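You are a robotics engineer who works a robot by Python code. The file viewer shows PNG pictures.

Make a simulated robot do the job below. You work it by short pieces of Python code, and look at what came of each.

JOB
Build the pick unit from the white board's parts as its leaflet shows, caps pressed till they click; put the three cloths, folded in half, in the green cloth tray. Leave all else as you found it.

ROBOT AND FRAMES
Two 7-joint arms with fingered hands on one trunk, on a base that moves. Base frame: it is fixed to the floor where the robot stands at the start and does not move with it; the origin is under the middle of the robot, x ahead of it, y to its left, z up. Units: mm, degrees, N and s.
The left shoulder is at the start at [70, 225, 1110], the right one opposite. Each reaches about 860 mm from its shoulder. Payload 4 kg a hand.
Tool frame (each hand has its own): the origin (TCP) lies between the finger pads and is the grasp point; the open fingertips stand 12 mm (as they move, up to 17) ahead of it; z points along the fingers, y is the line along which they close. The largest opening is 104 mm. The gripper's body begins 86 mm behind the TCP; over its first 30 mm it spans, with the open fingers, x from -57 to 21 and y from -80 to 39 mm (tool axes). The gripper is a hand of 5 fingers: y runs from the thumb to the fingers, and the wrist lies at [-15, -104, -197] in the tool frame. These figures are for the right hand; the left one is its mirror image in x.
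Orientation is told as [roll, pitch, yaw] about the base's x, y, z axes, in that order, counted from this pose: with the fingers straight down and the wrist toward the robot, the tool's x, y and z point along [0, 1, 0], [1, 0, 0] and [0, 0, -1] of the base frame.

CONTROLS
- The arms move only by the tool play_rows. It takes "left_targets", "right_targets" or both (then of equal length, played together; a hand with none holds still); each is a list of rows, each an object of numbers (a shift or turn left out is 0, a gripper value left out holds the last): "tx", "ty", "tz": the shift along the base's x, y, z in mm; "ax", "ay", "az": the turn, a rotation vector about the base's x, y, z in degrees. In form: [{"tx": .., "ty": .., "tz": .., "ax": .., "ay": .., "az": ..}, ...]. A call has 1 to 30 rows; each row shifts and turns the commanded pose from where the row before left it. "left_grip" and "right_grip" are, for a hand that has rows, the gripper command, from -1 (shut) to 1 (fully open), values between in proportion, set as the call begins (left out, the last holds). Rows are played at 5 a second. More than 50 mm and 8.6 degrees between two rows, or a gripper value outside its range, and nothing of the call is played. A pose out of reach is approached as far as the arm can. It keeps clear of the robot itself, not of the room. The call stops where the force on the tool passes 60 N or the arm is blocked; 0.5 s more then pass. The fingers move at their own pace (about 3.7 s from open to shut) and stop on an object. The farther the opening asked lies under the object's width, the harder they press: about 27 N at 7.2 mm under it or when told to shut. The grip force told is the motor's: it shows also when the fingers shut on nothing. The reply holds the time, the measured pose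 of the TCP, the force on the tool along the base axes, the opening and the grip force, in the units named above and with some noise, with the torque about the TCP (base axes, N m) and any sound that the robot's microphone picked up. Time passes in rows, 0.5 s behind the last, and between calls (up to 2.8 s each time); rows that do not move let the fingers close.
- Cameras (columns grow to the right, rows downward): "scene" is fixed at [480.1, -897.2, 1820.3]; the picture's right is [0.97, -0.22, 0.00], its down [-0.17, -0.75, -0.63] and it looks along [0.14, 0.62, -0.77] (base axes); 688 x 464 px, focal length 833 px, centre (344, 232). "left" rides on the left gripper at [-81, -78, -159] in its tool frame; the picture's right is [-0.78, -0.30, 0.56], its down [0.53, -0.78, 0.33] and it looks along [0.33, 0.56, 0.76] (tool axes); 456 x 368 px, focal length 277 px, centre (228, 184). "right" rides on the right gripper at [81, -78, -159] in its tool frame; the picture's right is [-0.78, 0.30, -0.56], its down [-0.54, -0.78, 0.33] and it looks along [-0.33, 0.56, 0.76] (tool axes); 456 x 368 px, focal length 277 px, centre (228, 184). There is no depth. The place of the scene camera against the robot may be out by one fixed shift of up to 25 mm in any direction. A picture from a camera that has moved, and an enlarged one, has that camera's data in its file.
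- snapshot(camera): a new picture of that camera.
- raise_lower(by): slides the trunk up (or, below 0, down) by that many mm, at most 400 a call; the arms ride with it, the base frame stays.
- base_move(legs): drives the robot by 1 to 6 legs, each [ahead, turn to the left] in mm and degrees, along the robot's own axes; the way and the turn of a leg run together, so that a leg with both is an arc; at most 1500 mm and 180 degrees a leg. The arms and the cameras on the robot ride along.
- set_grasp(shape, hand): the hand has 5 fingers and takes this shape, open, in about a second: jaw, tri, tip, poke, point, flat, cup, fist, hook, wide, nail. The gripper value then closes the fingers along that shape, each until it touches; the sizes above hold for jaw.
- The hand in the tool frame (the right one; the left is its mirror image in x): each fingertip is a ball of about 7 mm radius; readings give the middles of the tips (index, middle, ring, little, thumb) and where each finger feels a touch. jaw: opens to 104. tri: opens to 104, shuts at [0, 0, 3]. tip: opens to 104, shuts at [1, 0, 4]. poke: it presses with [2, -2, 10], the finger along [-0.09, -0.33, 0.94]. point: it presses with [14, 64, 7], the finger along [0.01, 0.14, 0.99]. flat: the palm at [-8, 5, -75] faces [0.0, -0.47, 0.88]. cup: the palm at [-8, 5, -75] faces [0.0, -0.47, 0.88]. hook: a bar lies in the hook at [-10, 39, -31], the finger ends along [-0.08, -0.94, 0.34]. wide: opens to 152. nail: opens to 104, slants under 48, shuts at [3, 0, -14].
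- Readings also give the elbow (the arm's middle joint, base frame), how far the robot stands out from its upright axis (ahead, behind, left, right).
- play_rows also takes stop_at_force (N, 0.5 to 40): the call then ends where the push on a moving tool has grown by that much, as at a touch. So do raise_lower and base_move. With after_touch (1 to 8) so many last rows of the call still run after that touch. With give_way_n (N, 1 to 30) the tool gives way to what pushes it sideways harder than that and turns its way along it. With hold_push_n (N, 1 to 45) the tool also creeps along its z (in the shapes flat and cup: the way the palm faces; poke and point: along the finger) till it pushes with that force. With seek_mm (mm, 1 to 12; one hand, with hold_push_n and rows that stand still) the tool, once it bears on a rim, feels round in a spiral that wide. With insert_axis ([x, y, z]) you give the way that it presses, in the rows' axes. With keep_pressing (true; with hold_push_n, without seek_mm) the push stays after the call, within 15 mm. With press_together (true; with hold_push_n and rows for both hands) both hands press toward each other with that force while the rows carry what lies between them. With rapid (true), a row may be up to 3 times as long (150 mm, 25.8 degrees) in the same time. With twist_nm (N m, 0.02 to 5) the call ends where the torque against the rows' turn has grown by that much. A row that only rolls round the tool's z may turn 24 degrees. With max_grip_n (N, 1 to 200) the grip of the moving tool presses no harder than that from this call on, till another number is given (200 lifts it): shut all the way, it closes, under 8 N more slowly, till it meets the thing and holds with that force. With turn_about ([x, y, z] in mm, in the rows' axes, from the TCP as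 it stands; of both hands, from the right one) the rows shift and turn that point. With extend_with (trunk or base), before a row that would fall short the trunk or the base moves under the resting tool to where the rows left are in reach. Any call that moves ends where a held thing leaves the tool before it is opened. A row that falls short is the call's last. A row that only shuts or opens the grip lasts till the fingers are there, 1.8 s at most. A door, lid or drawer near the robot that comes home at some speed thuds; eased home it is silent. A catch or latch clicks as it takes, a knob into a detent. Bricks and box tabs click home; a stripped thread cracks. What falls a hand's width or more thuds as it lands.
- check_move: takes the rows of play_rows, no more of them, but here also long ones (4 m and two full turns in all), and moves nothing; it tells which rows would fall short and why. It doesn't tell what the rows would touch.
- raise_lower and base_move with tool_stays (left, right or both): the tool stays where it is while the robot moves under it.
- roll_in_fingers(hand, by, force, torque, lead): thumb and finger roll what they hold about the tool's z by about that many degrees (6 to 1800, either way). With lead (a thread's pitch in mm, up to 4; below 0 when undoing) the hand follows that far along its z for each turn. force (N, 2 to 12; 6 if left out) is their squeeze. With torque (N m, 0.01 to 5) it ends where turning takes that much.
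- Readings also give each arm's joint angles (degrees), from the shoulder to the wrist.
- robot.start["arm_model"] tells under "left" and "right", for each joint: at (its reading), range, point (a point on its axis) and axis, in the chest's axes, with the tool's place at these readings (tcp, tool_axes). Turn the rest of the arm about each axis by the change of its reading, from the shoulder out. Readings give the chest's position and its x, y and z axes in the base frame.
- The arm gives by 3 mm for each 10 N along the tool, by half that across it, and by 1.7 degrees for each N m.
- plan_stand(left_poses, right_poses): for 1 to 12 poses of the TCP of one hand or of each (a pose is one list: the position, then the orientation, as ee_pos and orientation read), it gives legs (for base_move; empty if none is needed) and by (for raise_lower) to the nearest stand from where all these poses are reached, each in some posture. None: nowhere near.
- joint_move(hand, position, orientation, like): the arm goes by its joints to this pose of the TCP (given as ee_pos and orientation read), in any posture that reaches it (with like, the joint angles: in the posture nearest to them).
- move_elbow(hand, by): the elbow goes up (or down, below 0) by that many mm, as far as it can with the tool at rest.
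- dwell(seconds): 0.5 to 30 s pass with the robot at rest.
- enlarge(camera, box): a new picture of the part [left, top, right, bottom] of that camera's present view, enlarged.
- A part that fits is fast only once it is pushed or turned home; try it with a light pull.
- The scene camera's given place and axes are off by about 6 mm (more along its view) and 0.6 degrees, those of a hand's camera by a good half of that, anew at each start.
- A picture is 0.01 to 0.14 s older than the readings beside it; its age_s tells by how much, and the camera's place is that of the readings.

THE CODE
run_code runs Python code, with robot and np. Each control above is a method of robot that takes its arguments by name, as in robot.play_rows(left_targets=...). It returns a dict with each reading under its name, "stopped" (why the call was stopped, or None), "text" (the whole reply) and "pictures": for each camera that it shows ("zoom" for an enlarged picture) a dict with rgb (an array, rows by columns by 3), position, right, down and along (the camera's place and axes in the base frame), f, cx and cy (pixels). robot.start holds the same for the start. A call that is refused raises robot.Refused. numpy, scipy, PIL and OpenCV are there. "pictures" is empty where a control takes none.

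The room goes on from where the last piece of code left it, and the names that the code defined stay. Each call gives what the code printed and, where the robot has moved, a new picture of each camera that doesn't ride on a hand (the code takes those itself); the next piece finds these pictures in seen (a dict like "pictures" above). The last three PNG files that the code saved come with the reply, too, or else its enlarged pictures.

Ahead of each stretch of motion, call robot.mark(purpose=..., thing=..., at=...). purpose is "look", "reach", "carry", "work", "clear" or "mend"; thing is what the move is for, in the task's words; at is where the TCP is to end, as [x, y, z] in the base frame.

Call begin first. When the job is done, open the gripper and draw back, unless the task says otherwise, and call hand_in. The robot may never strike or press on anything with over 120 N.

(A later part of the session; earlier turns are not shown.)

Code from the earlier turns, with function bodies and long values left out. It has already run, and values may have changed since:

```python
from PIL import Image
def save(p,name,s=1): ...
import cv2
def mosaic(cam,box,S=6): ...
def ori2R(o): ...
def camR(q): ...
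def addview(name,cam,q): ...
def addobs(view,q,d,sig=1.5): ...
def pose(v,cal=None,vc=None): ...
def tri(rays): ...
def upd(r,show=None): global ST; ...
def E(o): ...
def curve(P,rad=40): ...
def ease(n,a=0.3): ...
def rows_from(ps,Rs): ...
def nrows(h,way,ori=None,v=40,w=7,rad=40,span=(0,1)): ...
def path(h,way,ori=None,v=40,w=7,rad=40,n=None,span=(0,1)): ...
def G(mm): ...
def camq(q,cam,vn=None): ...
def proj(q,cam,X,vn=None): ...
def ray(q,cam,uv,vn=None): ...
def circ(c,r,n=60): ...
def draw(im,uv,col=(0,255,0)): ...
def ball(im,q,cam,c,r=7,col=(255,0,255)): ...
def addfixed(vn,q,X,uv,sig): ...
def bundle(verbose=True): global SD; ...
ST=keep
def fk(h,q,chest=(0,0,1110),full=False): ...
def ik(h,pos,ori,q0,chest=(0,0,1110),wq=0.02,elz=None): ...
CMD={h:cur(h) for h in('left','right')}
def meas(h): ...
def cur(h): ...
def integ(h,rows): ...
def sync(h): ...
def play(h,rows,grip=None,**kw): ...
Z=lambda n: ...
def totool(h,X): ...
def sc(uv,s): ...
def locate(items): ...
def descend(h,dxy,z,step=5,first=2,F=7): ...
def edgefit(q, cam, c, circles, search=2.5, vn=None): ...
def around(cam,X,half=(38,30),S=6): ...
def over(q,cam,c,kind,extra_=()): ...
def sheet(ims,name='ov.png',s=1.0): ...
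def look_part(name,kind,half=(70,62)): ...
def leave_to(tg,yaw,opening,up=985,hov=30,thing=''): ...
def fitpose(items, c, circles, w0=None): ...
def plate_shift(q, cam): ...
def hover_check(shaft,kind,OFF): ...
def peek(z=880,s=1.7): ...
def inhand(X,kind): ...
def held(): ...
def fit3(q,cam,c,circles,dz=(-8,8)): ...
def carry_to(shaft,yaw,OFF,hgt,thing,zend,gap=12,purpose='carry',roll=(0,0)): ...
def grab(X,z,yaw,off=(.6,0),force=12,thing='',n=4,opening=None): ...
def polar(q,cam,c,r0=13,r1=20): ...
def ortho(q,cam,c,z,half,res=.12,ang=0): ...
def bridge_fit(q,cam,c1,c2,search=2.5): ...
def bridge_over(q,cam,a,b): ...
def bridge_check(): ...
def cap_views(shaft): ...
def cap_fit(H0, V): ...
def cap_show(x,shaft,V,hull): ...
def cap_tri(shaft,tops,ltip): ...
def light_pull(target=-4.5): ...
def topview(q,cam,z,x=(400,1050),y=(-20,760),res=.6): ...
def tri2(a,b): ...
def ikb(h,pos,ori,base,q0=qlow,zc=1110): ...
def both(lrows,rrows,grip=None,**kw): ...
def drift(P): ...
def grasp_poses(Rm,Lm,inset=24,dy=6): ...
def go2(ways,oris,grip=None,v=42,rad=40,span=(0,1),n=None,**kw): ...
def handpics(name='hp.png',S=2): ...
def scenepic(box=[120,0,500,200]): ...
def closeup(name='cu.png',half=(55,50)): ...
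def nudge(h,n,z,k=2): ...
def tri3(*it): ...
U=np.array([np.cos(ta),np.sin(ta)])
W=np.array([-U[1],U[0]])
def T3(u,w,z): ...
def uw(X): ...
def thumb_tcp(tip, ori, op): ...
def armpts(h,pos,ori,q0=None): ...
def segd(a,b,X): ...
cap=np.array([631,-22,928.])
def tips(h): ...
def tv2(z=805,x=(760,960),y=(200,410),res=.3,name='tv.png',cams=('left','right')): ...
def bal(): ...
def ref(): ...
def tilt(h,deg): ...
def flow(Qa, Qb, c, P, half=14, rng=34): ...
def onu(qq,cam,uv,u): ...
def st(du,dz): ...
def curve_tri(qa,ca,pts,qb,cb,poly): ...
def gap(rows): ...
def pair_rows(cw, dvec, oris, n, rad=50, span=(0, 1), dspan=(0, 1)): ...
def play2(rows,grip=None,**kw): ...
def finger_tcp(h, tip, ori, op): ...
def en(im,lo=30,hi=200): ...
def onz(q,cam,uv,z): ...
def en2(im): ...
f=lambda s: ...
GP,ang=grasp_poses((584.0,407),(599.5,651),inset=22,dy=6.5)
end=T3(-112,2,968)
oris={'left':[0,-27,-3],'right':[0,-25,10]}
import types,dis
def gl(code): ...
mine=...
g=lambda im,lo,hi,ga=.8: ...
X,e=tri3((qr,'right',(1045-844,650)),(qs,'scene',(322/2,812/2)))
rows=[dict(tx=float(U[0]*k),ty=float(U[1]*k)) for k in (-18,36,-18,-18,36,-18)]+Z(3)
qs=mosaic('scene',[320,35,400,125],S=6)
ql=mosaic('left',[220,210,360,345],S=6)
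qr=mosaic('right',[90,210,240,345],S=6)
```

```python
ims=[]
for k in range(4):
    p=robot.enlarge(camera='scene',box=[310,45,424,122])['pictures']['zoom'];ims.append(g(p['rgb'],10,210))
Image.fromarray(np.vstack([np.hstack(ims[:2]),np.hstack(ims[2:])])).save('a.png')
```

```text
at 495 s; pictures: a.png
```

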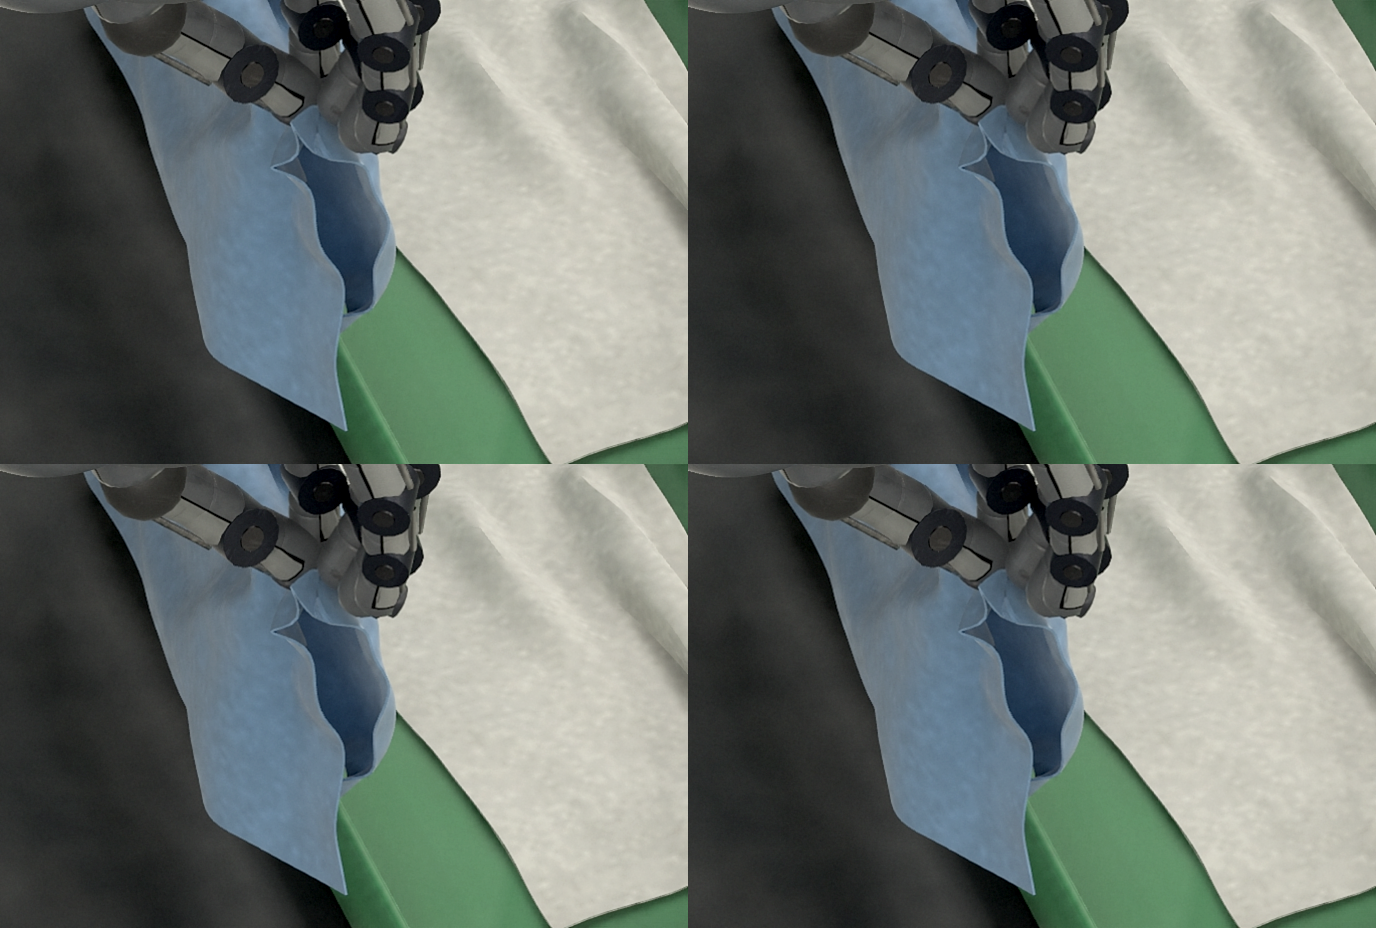

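```python
for h in GP: CMD[h]=meas(h)
rows=[dict(tx=float(U[0]*k),ty=float(U[1]*k)) for k in (-40,80,-40,-40,80,-40,-30,30)]+Z(4)
print(robot.check_move(left_targets=rows,right_targets=rows)['text'].split('\n')[0])
r=both(rows,rows,rapid=True)
```

```text
every row is in reach
left pos [733.3, 322.7, 968.3] ori [-0.3, -27.2, -3.2] F [0.1, -0.6, -1.2] M [0.04, -0.09, 0.03] open 3.8 gf 15.9
right pos [754.8, 123.2, 968.0] ori [-0.2, -25.1, 10.3] F [-0.6, 2.2, 2.2] M [-0.13, 0.29, -0.21] open 0.0 gf 16.1
  > left_mean force: [1.11, -0.42, -1.3]
  > right_mean force: [-0.14, 1.26, 1.15]
  > left joints allow a turn about the tool's z of: [180.0, -110.0]
  > right joints allow a turn about the tool's z of: [120.0, -30.0]
at 498 s; pictures: scene
```

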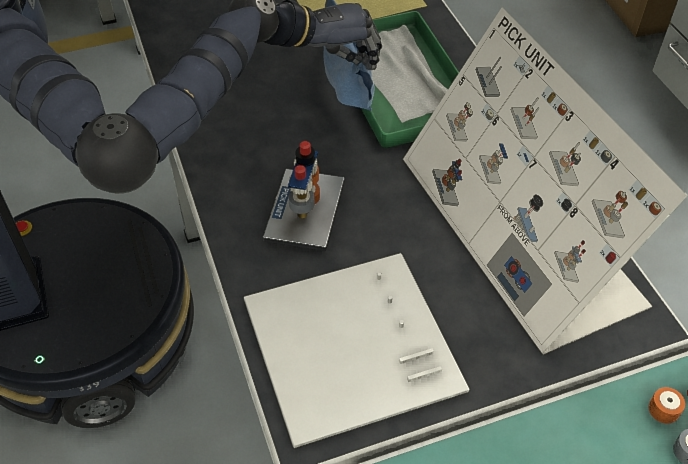

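```python
qs=mosaic('scene',[310,35,400,130],S=6)
ql=mosaic('left',[220,210,360,345],S=6);qr=mosaic('right',[90,210,240,345],S=6)
Image.fromarray(cv2.resize(g(qs['rgb'],10,210),None,fx=2,fy=2,interpolation=cv2.INTER_CUBIC)).save('a.png')
sheet([g(ql['rgb'],5,150),g(qr['rgb'],5,150)],'b.png')
```

```text
at 500 s; pictures: a.png, b.png
```

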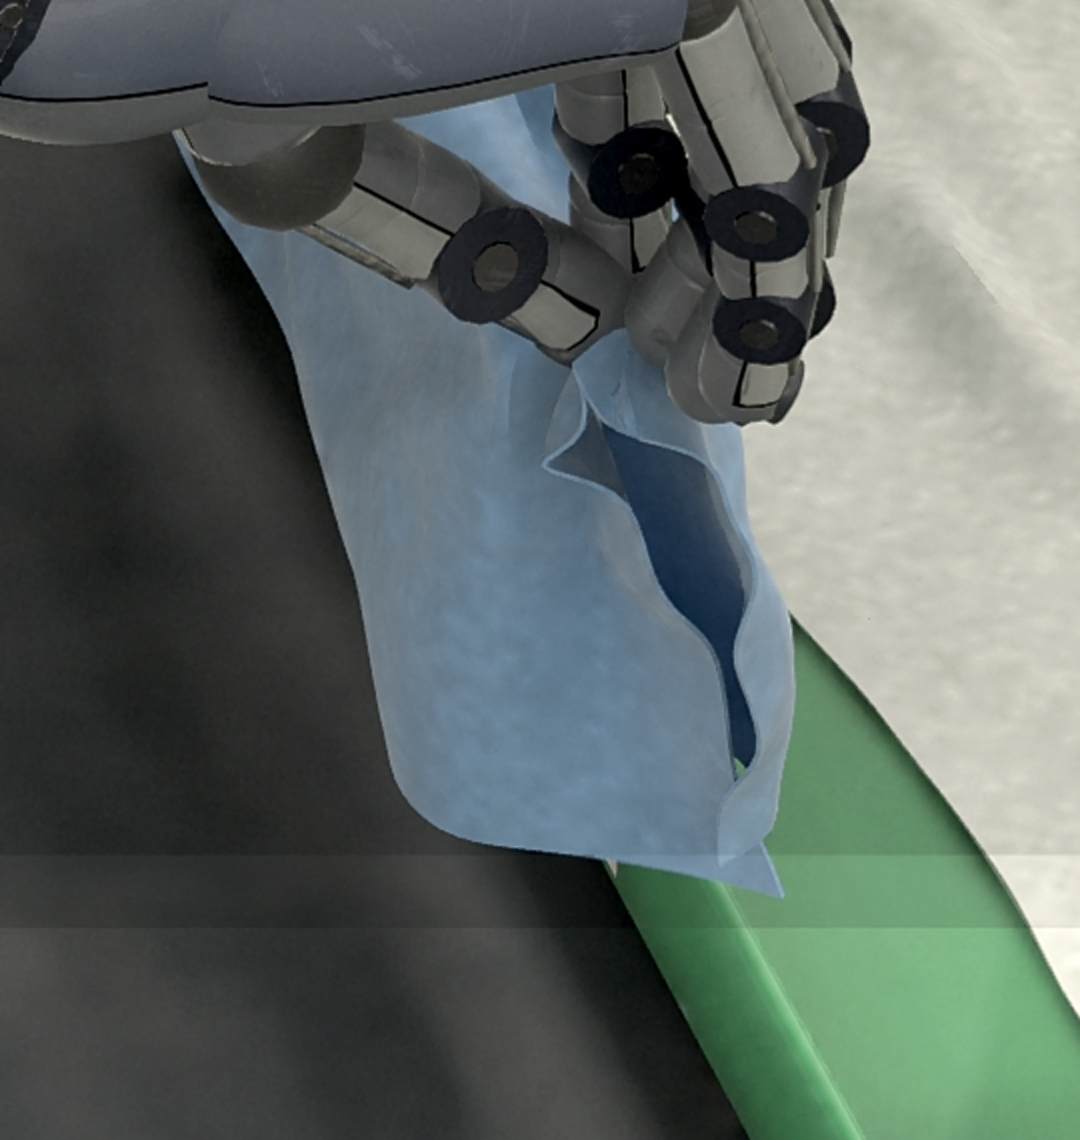

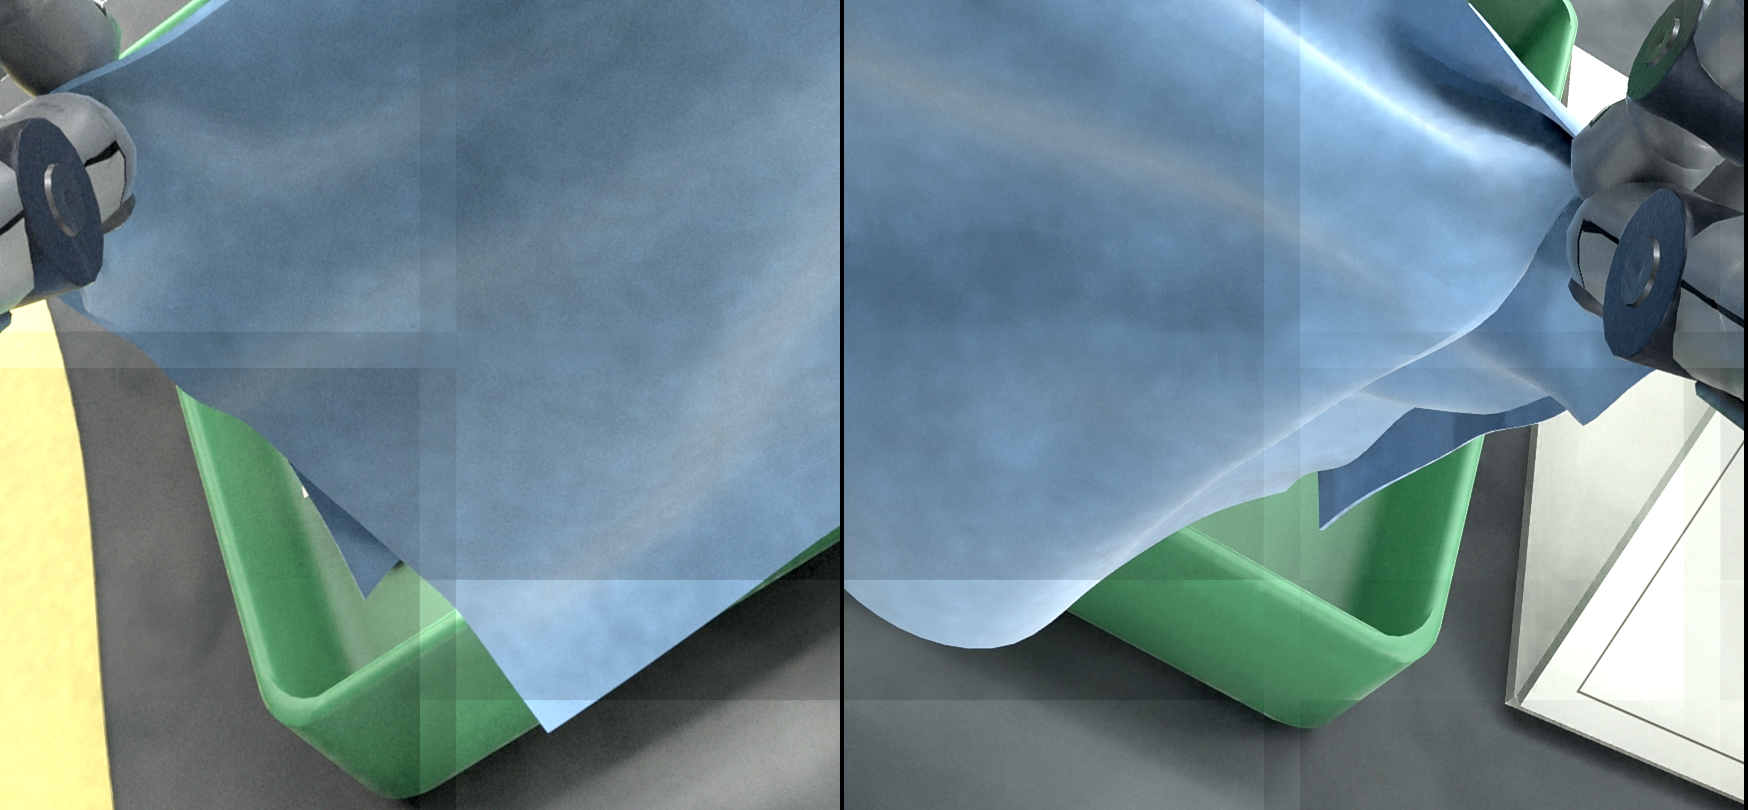

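```python
for nm,a_,s_ in [('far R',(1321,529),(720,865)),('near R',(1287,492),(783,897)),('bulge',(985,648),(415,810))]:
    X,e=tri3((qr,'right',(a_[0]-844,a_[1])),(qs,'scene',(s_[0]/2,s_[1]/2)));print(nm,X,e,uw(X))
for nm,a_ in [('near L',(548,732)),('far L',(366,598))]:
    print(nm,[(z,uw(onz(ql,'left',a_,z))) for z in (845,855,865,875)])
X,e=tri3((ql,'left',(548,732)),(qs,'scene',(172/2,130/2)));print(X,e,uw(X))
handpics()
print(uw(ST['left_ee_pos']),uw(ST['right_ee_pos']))
```

```text
far R [766. 111. 869.] [0.2, 0.2] [-103.5 -112.3]
near R [776. 115. 858.] [0.2, 0.2] [ -93.1 -109.4]
bulge [730. 143. 860.] [0.2, 0.2] [-135.7  -76.6]
near L [(845, array([-120.1,  111.7])), (855, array([-126.4,  108.8])), (865, array([-132.7,  106. ])), (875, array([-138.9,  103.1]))]
far L [(845, array([-86.1, 130.4])), (855, array([-93.9, 126.7])), (865, array([-101.7,  123. ])), (875, array([-109.5,  119.3]))]
[736. 338. 830.] [1.7, 1.7] [-108.4  116.6]
[-112.7  101.7] [-113.2  -99. ]
at 500 s; pictures: hp.png
```

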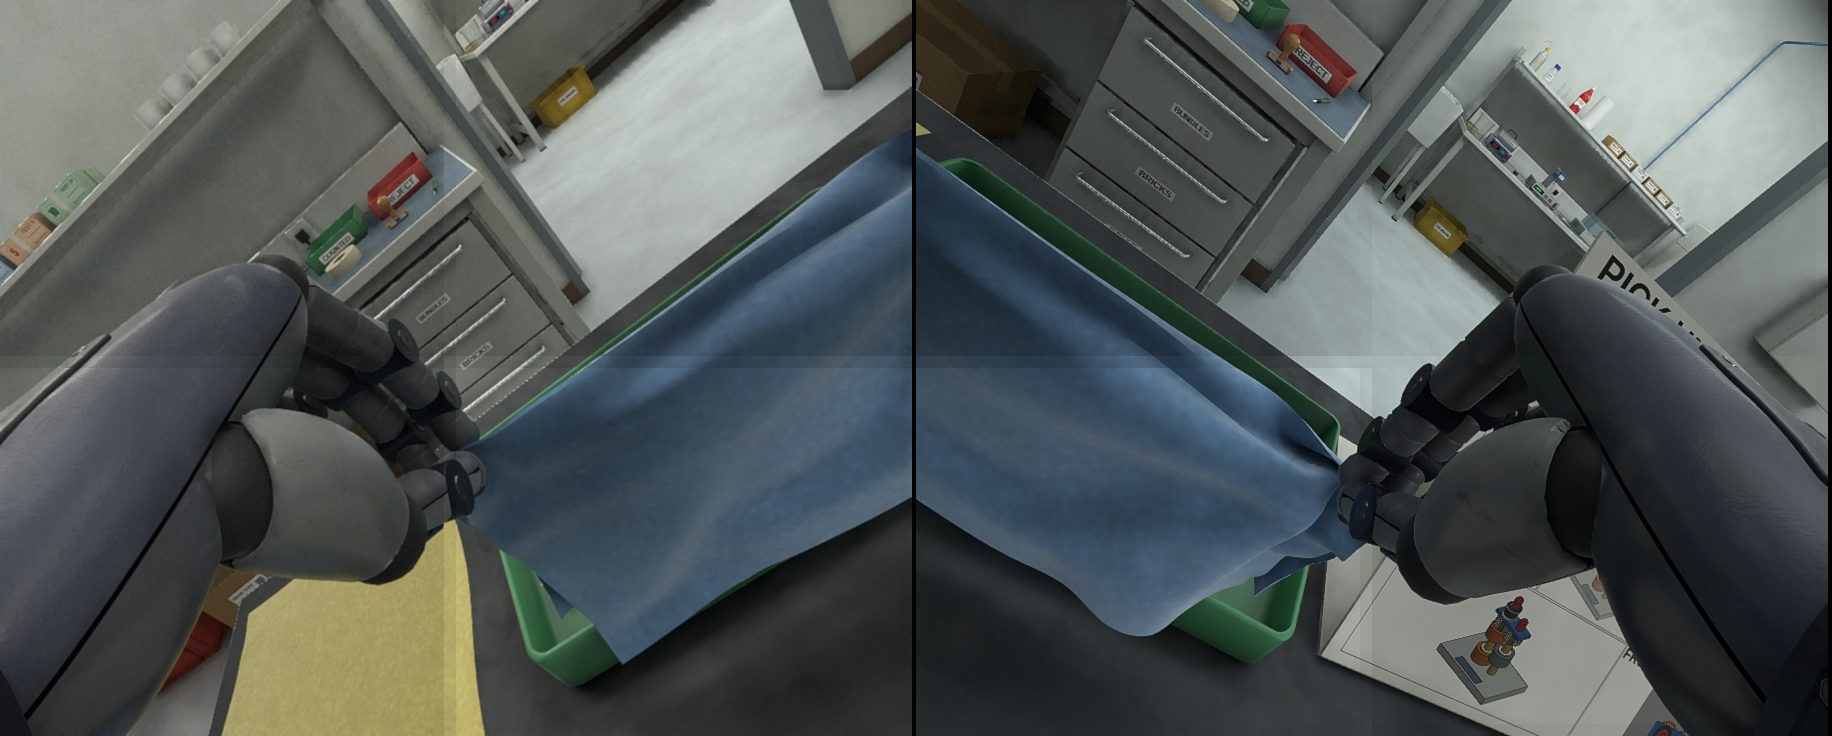

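```python
for h in GP: CMD[h]=meas(h)
LW,RW=100.5,-99.5
ways={'left':[T3(u,LW,z) for u,z in [(-132,947),(-108,934),(-60,922),(-5,893),(40,851),(57,835)]],
      'right':[T3(u,RW,z) for u,z in [(-134,936),(-110,917),(-60,908),(-12,884),(35,848),(53,835)]]}
oris={'left':[0,-34,-5],'right':[0,-27,9]}
for p in ways['right']:
    q,e,P=armpts('right',p,oris['right']);print(round(e,1),round(segd(P[3],P[5],cap)),round(segd(P[5],p,cap)),end='; ')
rows={h:path(h,ways[h],oris[h],rad=22,n=19,span=(.3,1)) for h in ways}
pos={h:cur(h)[0]+np.cumsum([[x['tx'],x['ty'],x['tz']] for x in rows[h]],0) for h in rows}
print(np.linalg.norm(pos['left']-pos['right'],axis=1).round(1))
print([(tuple(uw(a)[:1]),round(a[2]),tuple(uw(b)[:1]),round(b[2])) for a,b in zip(pos['left'],pos['right'])][::3])
print(robot.check_move(left_targets=rows['left'],right_targets=rows['right'])['text'].split('\n')[0])
```

```text
0.0 183 141; 0.0 161 138; 0.0 140 146; 0.0 115 148; 0.0 91 158; 0.0 85 167; [200.6 200.5 200.3 200.  200.4 200.8 200.9 200.8 200.6 200.5 200.4 200.3 200.2 200.2 200.1 200.1 200.1 200.  200. ]
[((np.float64(-113.8),), 967, (np.float64(-114.1),), 967), ((np.float64(-125.4),), 947, (np.float64(-126.6),), 946), ((np.float64(-80.6),), 927, (np.float64(-94.9),), 914), ((np.float64(-29.9),), 906, (np.float64(-41.6),), 899), ((np.float64(14.8),), 875, (np.float64(6.1),), 870), ((np.float64(46.4),), 845, (np.float64(41.1),), 844), ((np.float64(57.0),), 835, (np.float64(53.0),), 835)]
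every row is in reach
at 500 s; pictures: scene
```

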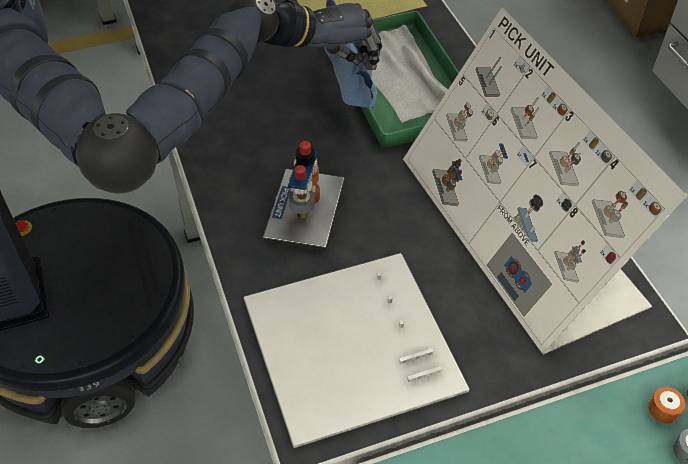

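```python
oris={'left':[0,-34,-5],'right':[0,-20,8]}
for p in ways['right'][-2:]:
    q,e,P=armpts('right',p,oris['right']);print(round(e,1),round(segd(P[3],P[5],cap)),end='; ')
rows={h:path(h,ways[h],oris[h],rad=22,n=19,span=(.3,1)) for h in ways}
robot.mark(purpose="carry",thing="blue cloth, folded, laid into the cloth tray",at=[float(v) for v in ways['right'][-1].round()])
r=play2(rows)
handpics();qs=mosaic('scene',[320,5,470,150],S=6);Image.fromarray(g(qs['rgb'],10,220)).save('a.png')
```

```text
0.0 111; 0.0 106; left pos [902.5, 340.4, 834.8] ori [0.0, -33.8, -4.6] F [0.5, 0.7, -0.2] M [-0.12, 0.25, -0.22] open 3.8 gf 16.4
right pos [920.9, 140.8, 834.1] ori [0.2, -20.2, 7.7] F [0.0, 1.1, 0.3] M [-0.02, 0.09, -0.25] open 0.0 gf 16.4
  > left joints allow a turn about the tool's z of: [70.0, -40.0]
  > right joints allow a turn about the tool's z of: [90.0, -10.0]
at 504 s; pictures: scene, hp.png, a.png
```

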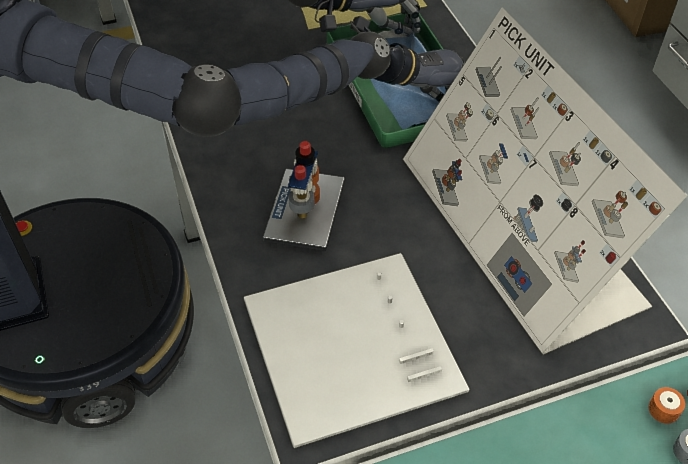

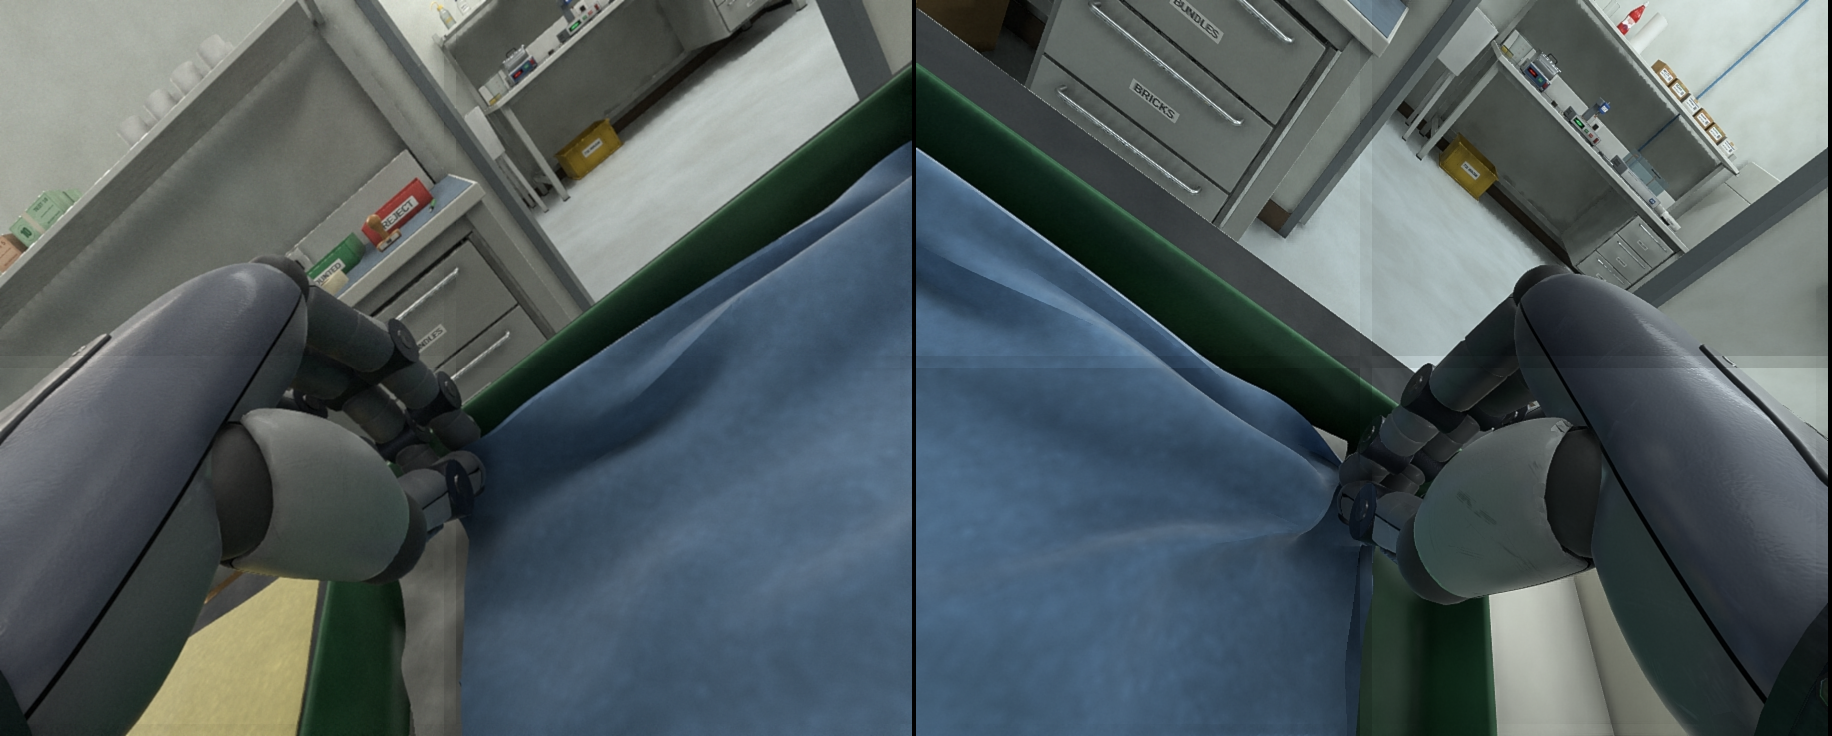

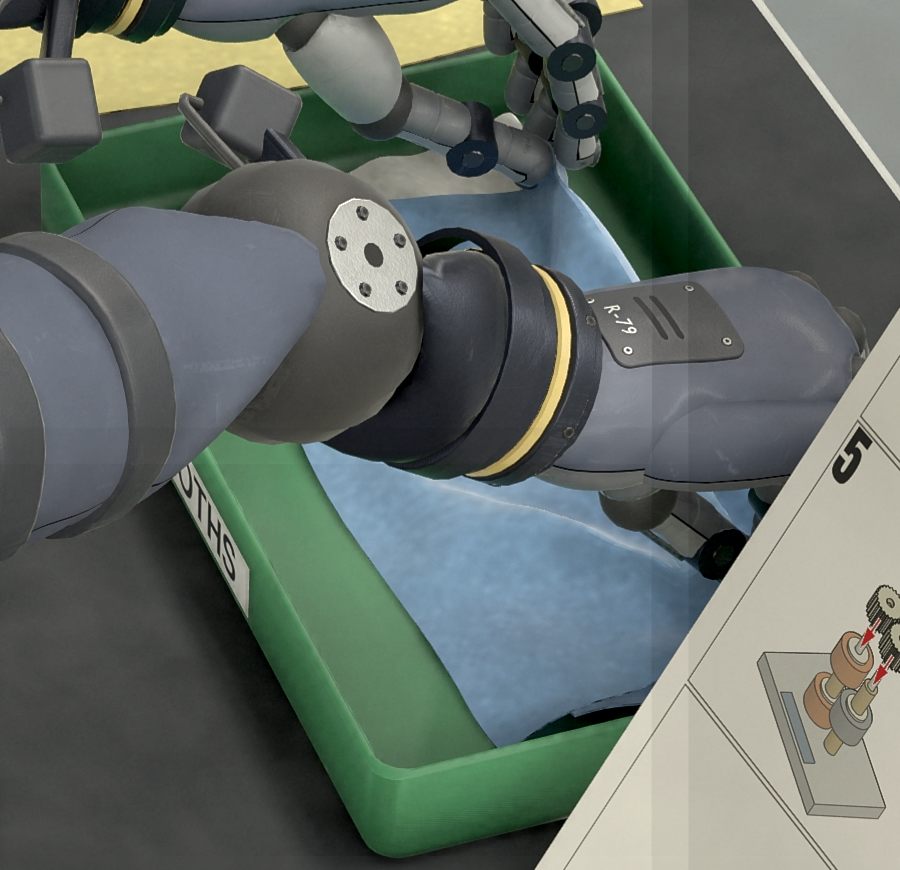

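```python
qs=mosaic('scene',[375,95,450,140],S=6);Image.fromarray(cv2.resize(g(qs['rgb'],5,170,.7),None,fx=3,fy=3,interpolation=cv2.INTER_CUBIC)).save('a.png')
```

```text
at 504 s; pictures: a.png
```

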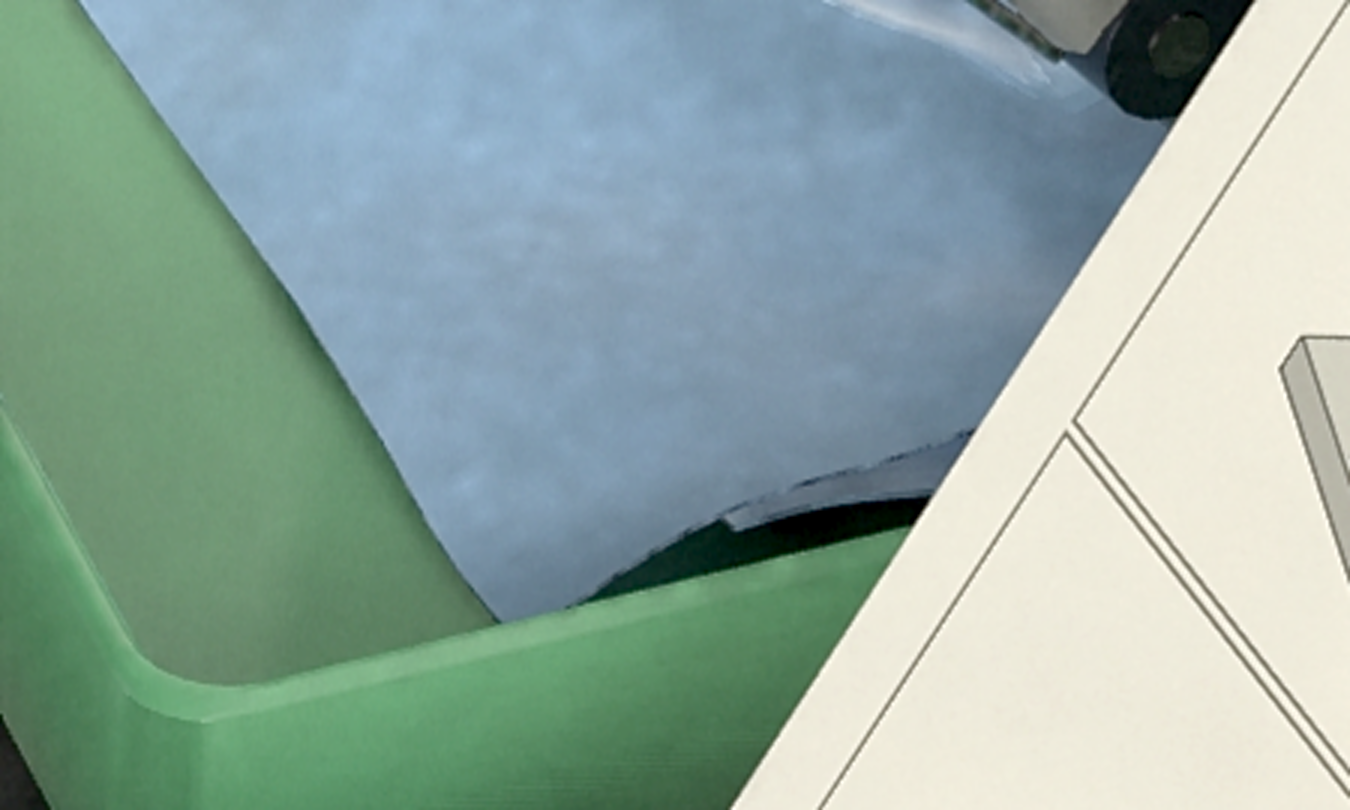

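```python
for nm,s_ in [('top R',(520,645)),('bot R',(735,532))]: print(nm,uw(onz(qs,'scene',(s_[0]/3,s_[1]/3),807)))
for h in GP: CMD[h]=meas(h)
robot.mark(purpose="clear",thing="blue cloth",at=[float(v) for v in (cur('right')[0]+[4,0,42]).round()])
rows=[dict(tx=1.0,ty=.1),dict(tx=1.5,ty=.2),dict(tx=1.5,ty=.2,tz=.5),dict(tx=.5,tz=2.5),dict(tz=7),dict(tz=11),dict(tz=11),dict(tz=8),dict(tz=3)]
r=both(rows,rows,G(16))
handpics();qs=mosaic('scene',[320,5,470,150],S=6);Image.fromarray(g(qs['rgb'],10,220)).save('a.png')
```

```text
top R [ -43.2 -125. ]
bot R [ -17.3 -117.2]
left pos [908.1, 341.1, 877.2] ori [0.1, -33.8, -4.6] F [1.6, -0.3, -0.9] M [-0.01, 0.22, -0.03] open 16.0 gf 0.0
right pos [925.5, 141.6, 877.2] ori [0.2, -20.2, 7.7] F [-1.2, 1.6, 1.8] M [-0.22, 0.08, -0.36] open 15.2 gf 0.0
  > left joints allow a turn about the tool's z of: [40.0, -40.0]
  > right joints allow a turn about the tool's z of: [90.0, -10.0]
at 506 s; pictures: scene, hp.png, a.png
```

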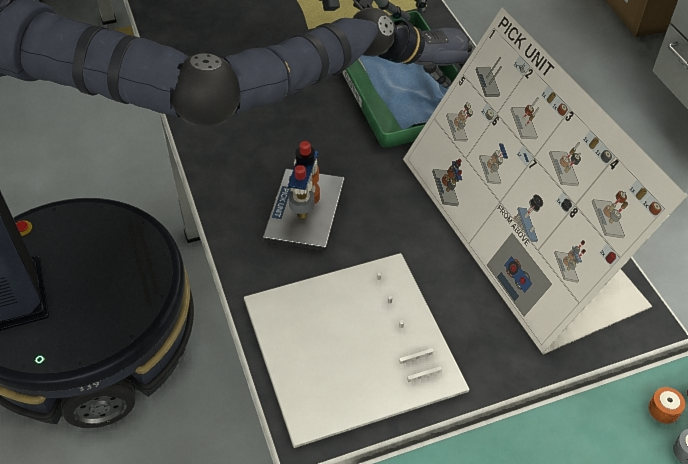

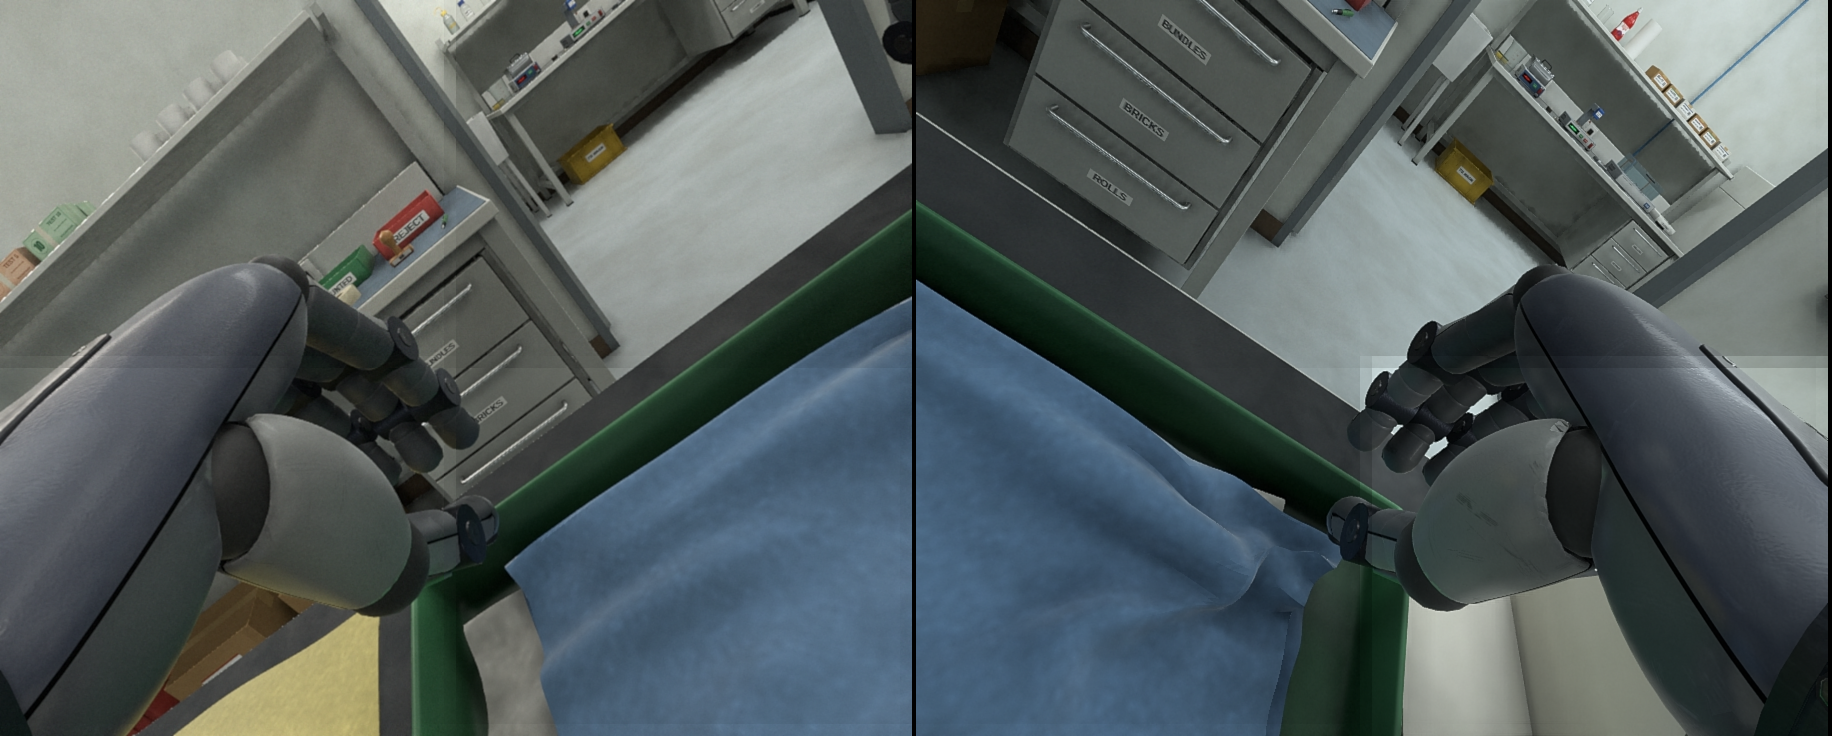

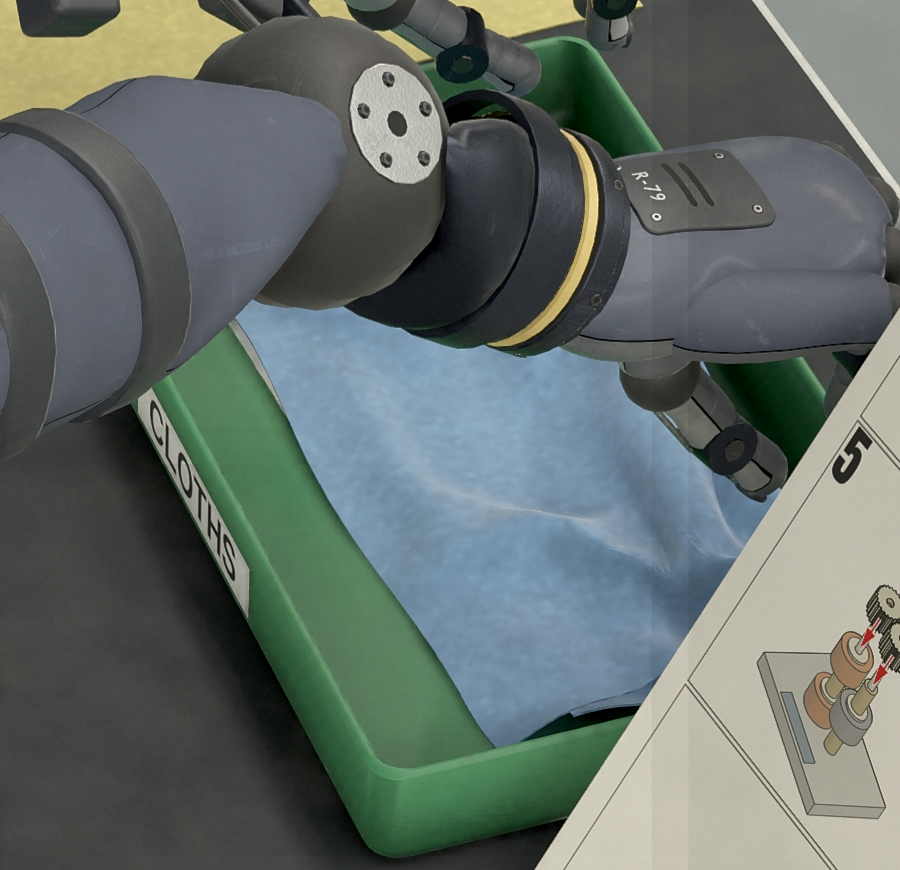

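```python
GP,ang=grasp_poses((850.5,435),(830,688),inset=24,dy=6);print(GP,ang)
oris={h:[0,-.4,GP[h][1]] for h in GP}
for h in GP:
    for z in (812,900):
        q,e,P=armpts(h,[*GP[h][0],z],oris[h]);print(h,z,np.round(q),round(e,1))
for h in GP: CMD[h]=meas(h)
ways={'left':[[890,380,925],[*GP['left'][0],915]],'right':[[905,180,925],[*GP['right'][0],915]]}
robot.mark(purpose="reach",thing="yellow cloth, both ends of its middle line",at=[float(v) for v in (*GP['right'][0].round(),812)])
r=go2(ways,oris,G(35),v=40,rad=40,span=(0.1,1))
tv2(z=803,x=(690,1000),y=(400,730),res=.37);qs=mosaic('scene',[320,5,470,150],S=6);Image.fromarray(g(qs['rgb'],10,220)).save('a.png');handpics()
```

```text
{'right': (array([848.56, 458.92]), np.float64(10.632423056541313)), 'left': (array([831.94, 664.08]), np.float64(-1.3675769434586869))} 4.632423056541313
right 812 [ 81.  -4. -95.  39.  59. -54.  51.] 0.0
right 900 [ 89.  -2. -92.  44.  64. -61.  49.] 0.0
left 812 [ 72.  32. -73.  59.  60. -53.  22.] 0.0
left 900 [ 78.  34. -69.  63.  62. -63.  21.] 0.0
left pos [830.9, 664.3, 915.9] ori [-0.2, -0.5, -1.7] F [0.4, -1.5, -1.8] M [0.15, 0.0, 0.11] open 33.8 gf 0.0
right pos [848.3, 458.6, 915.0] ori [0.0, 0.1, 10.7] F [0.7, 0.9, -0.3] M [-0.03, -0.15, -0.18] open 33.1 gf 0.0
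  > left joints allow a turn about the tool's z of: [50.0, -80.0]
  > right joints allow a turn about the tool's z of: [30.0, -50.0]
at 509 s; pictures: scene, tv.png, a.png, hp.png
```

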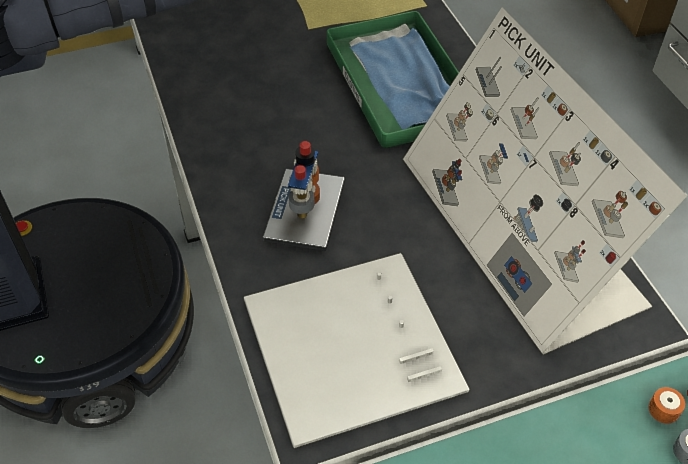

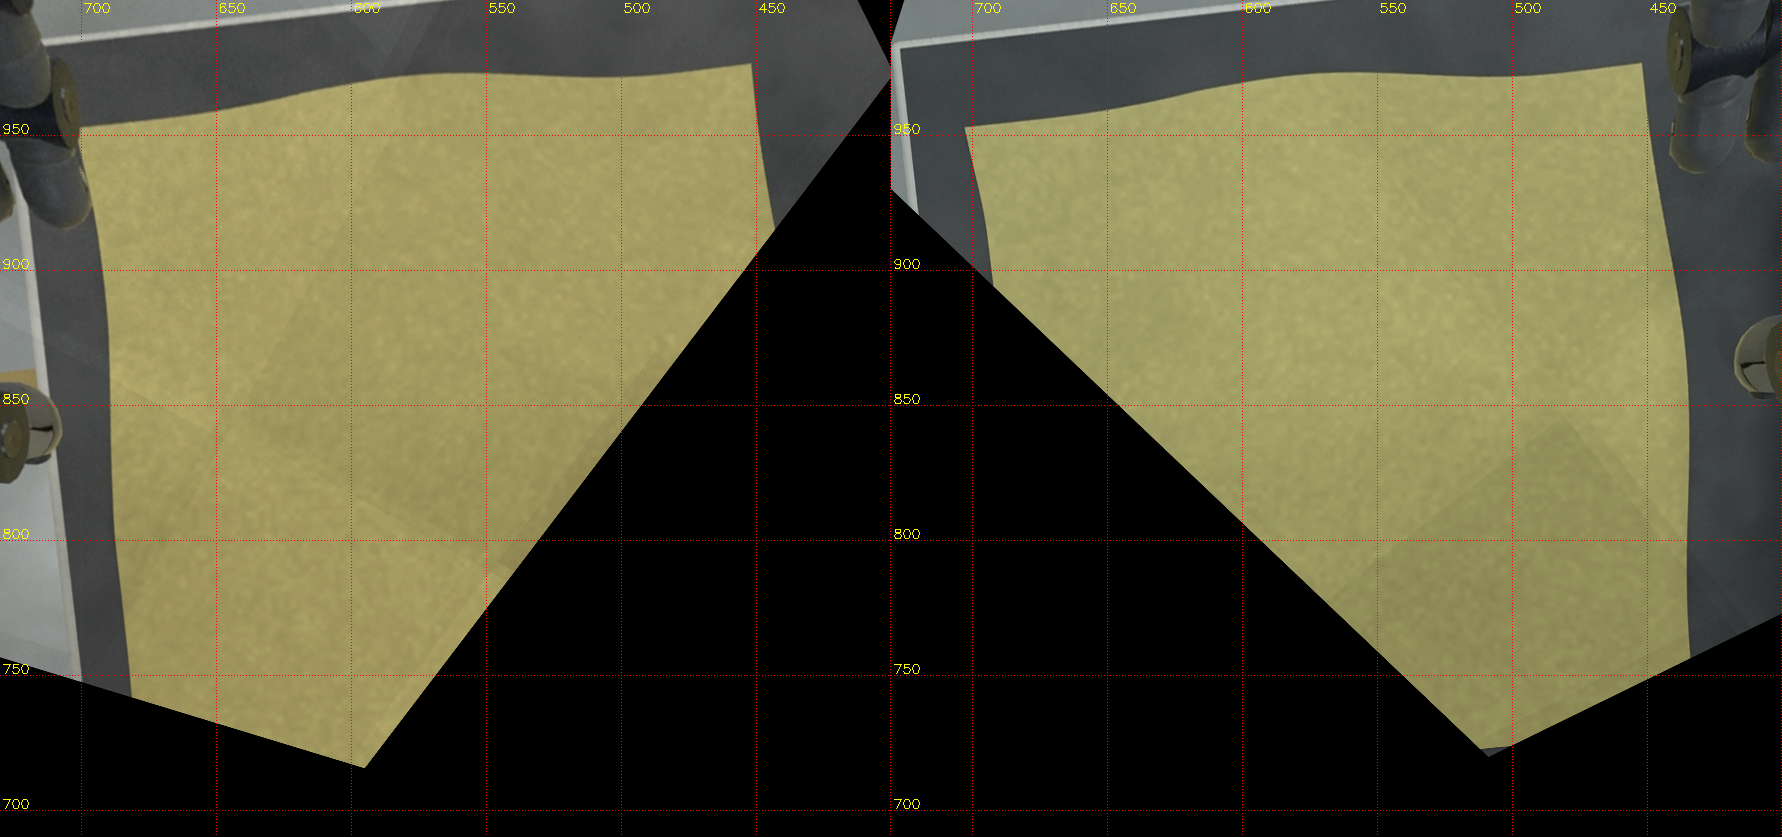

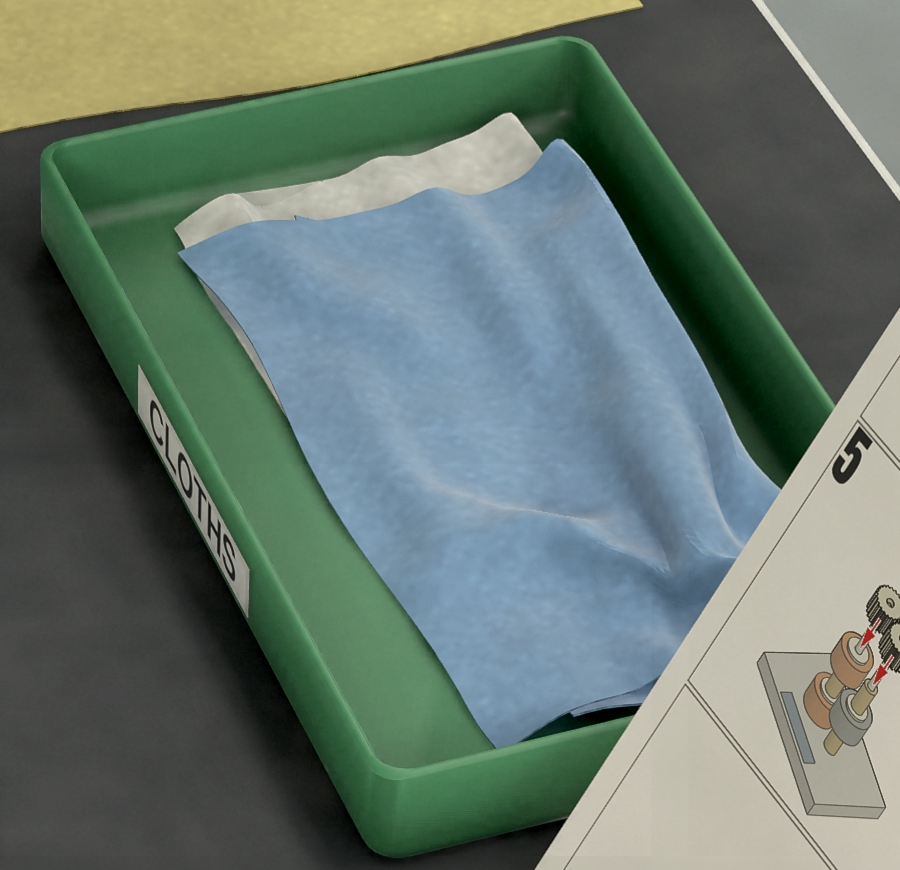

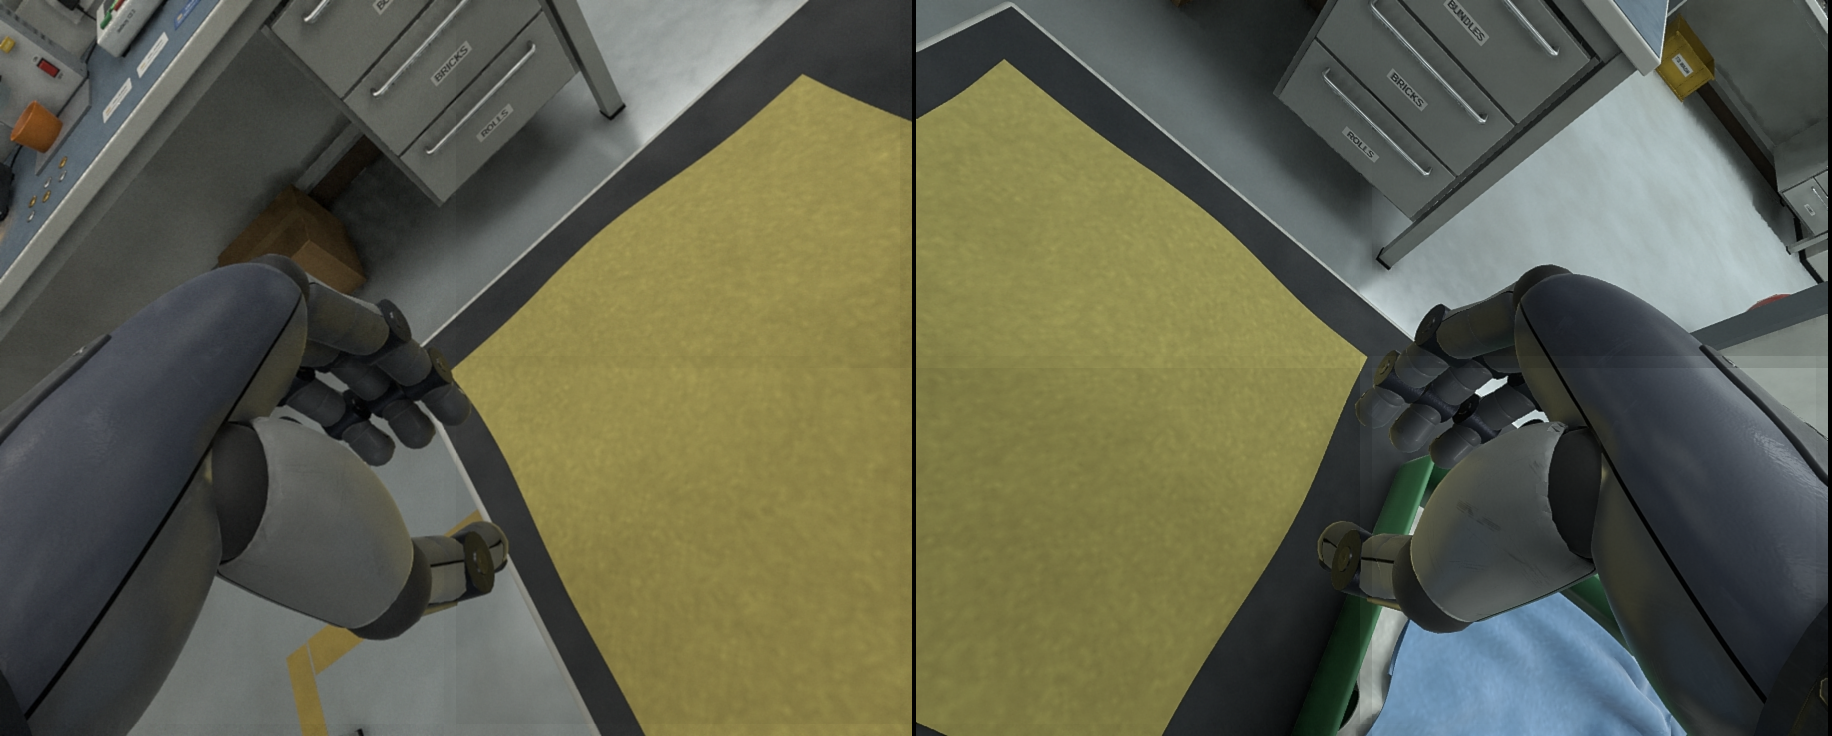

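```python
qs=mosaic('scene',[340,15,425,65],S=6);Image.fromarray(cv2.resize(g(qs['rgb'],20,210),None,fx=3,fy=3,interpolation=cv2.INTER_CUBIC)).save('a.png')
qr=mosaic('right',[190,240,300,368],S=6);Image.fromarray(g(qr['rgb'],5,210)).save('b.png')
```

```text
at 509 s; pictures: a.png, b.png
```

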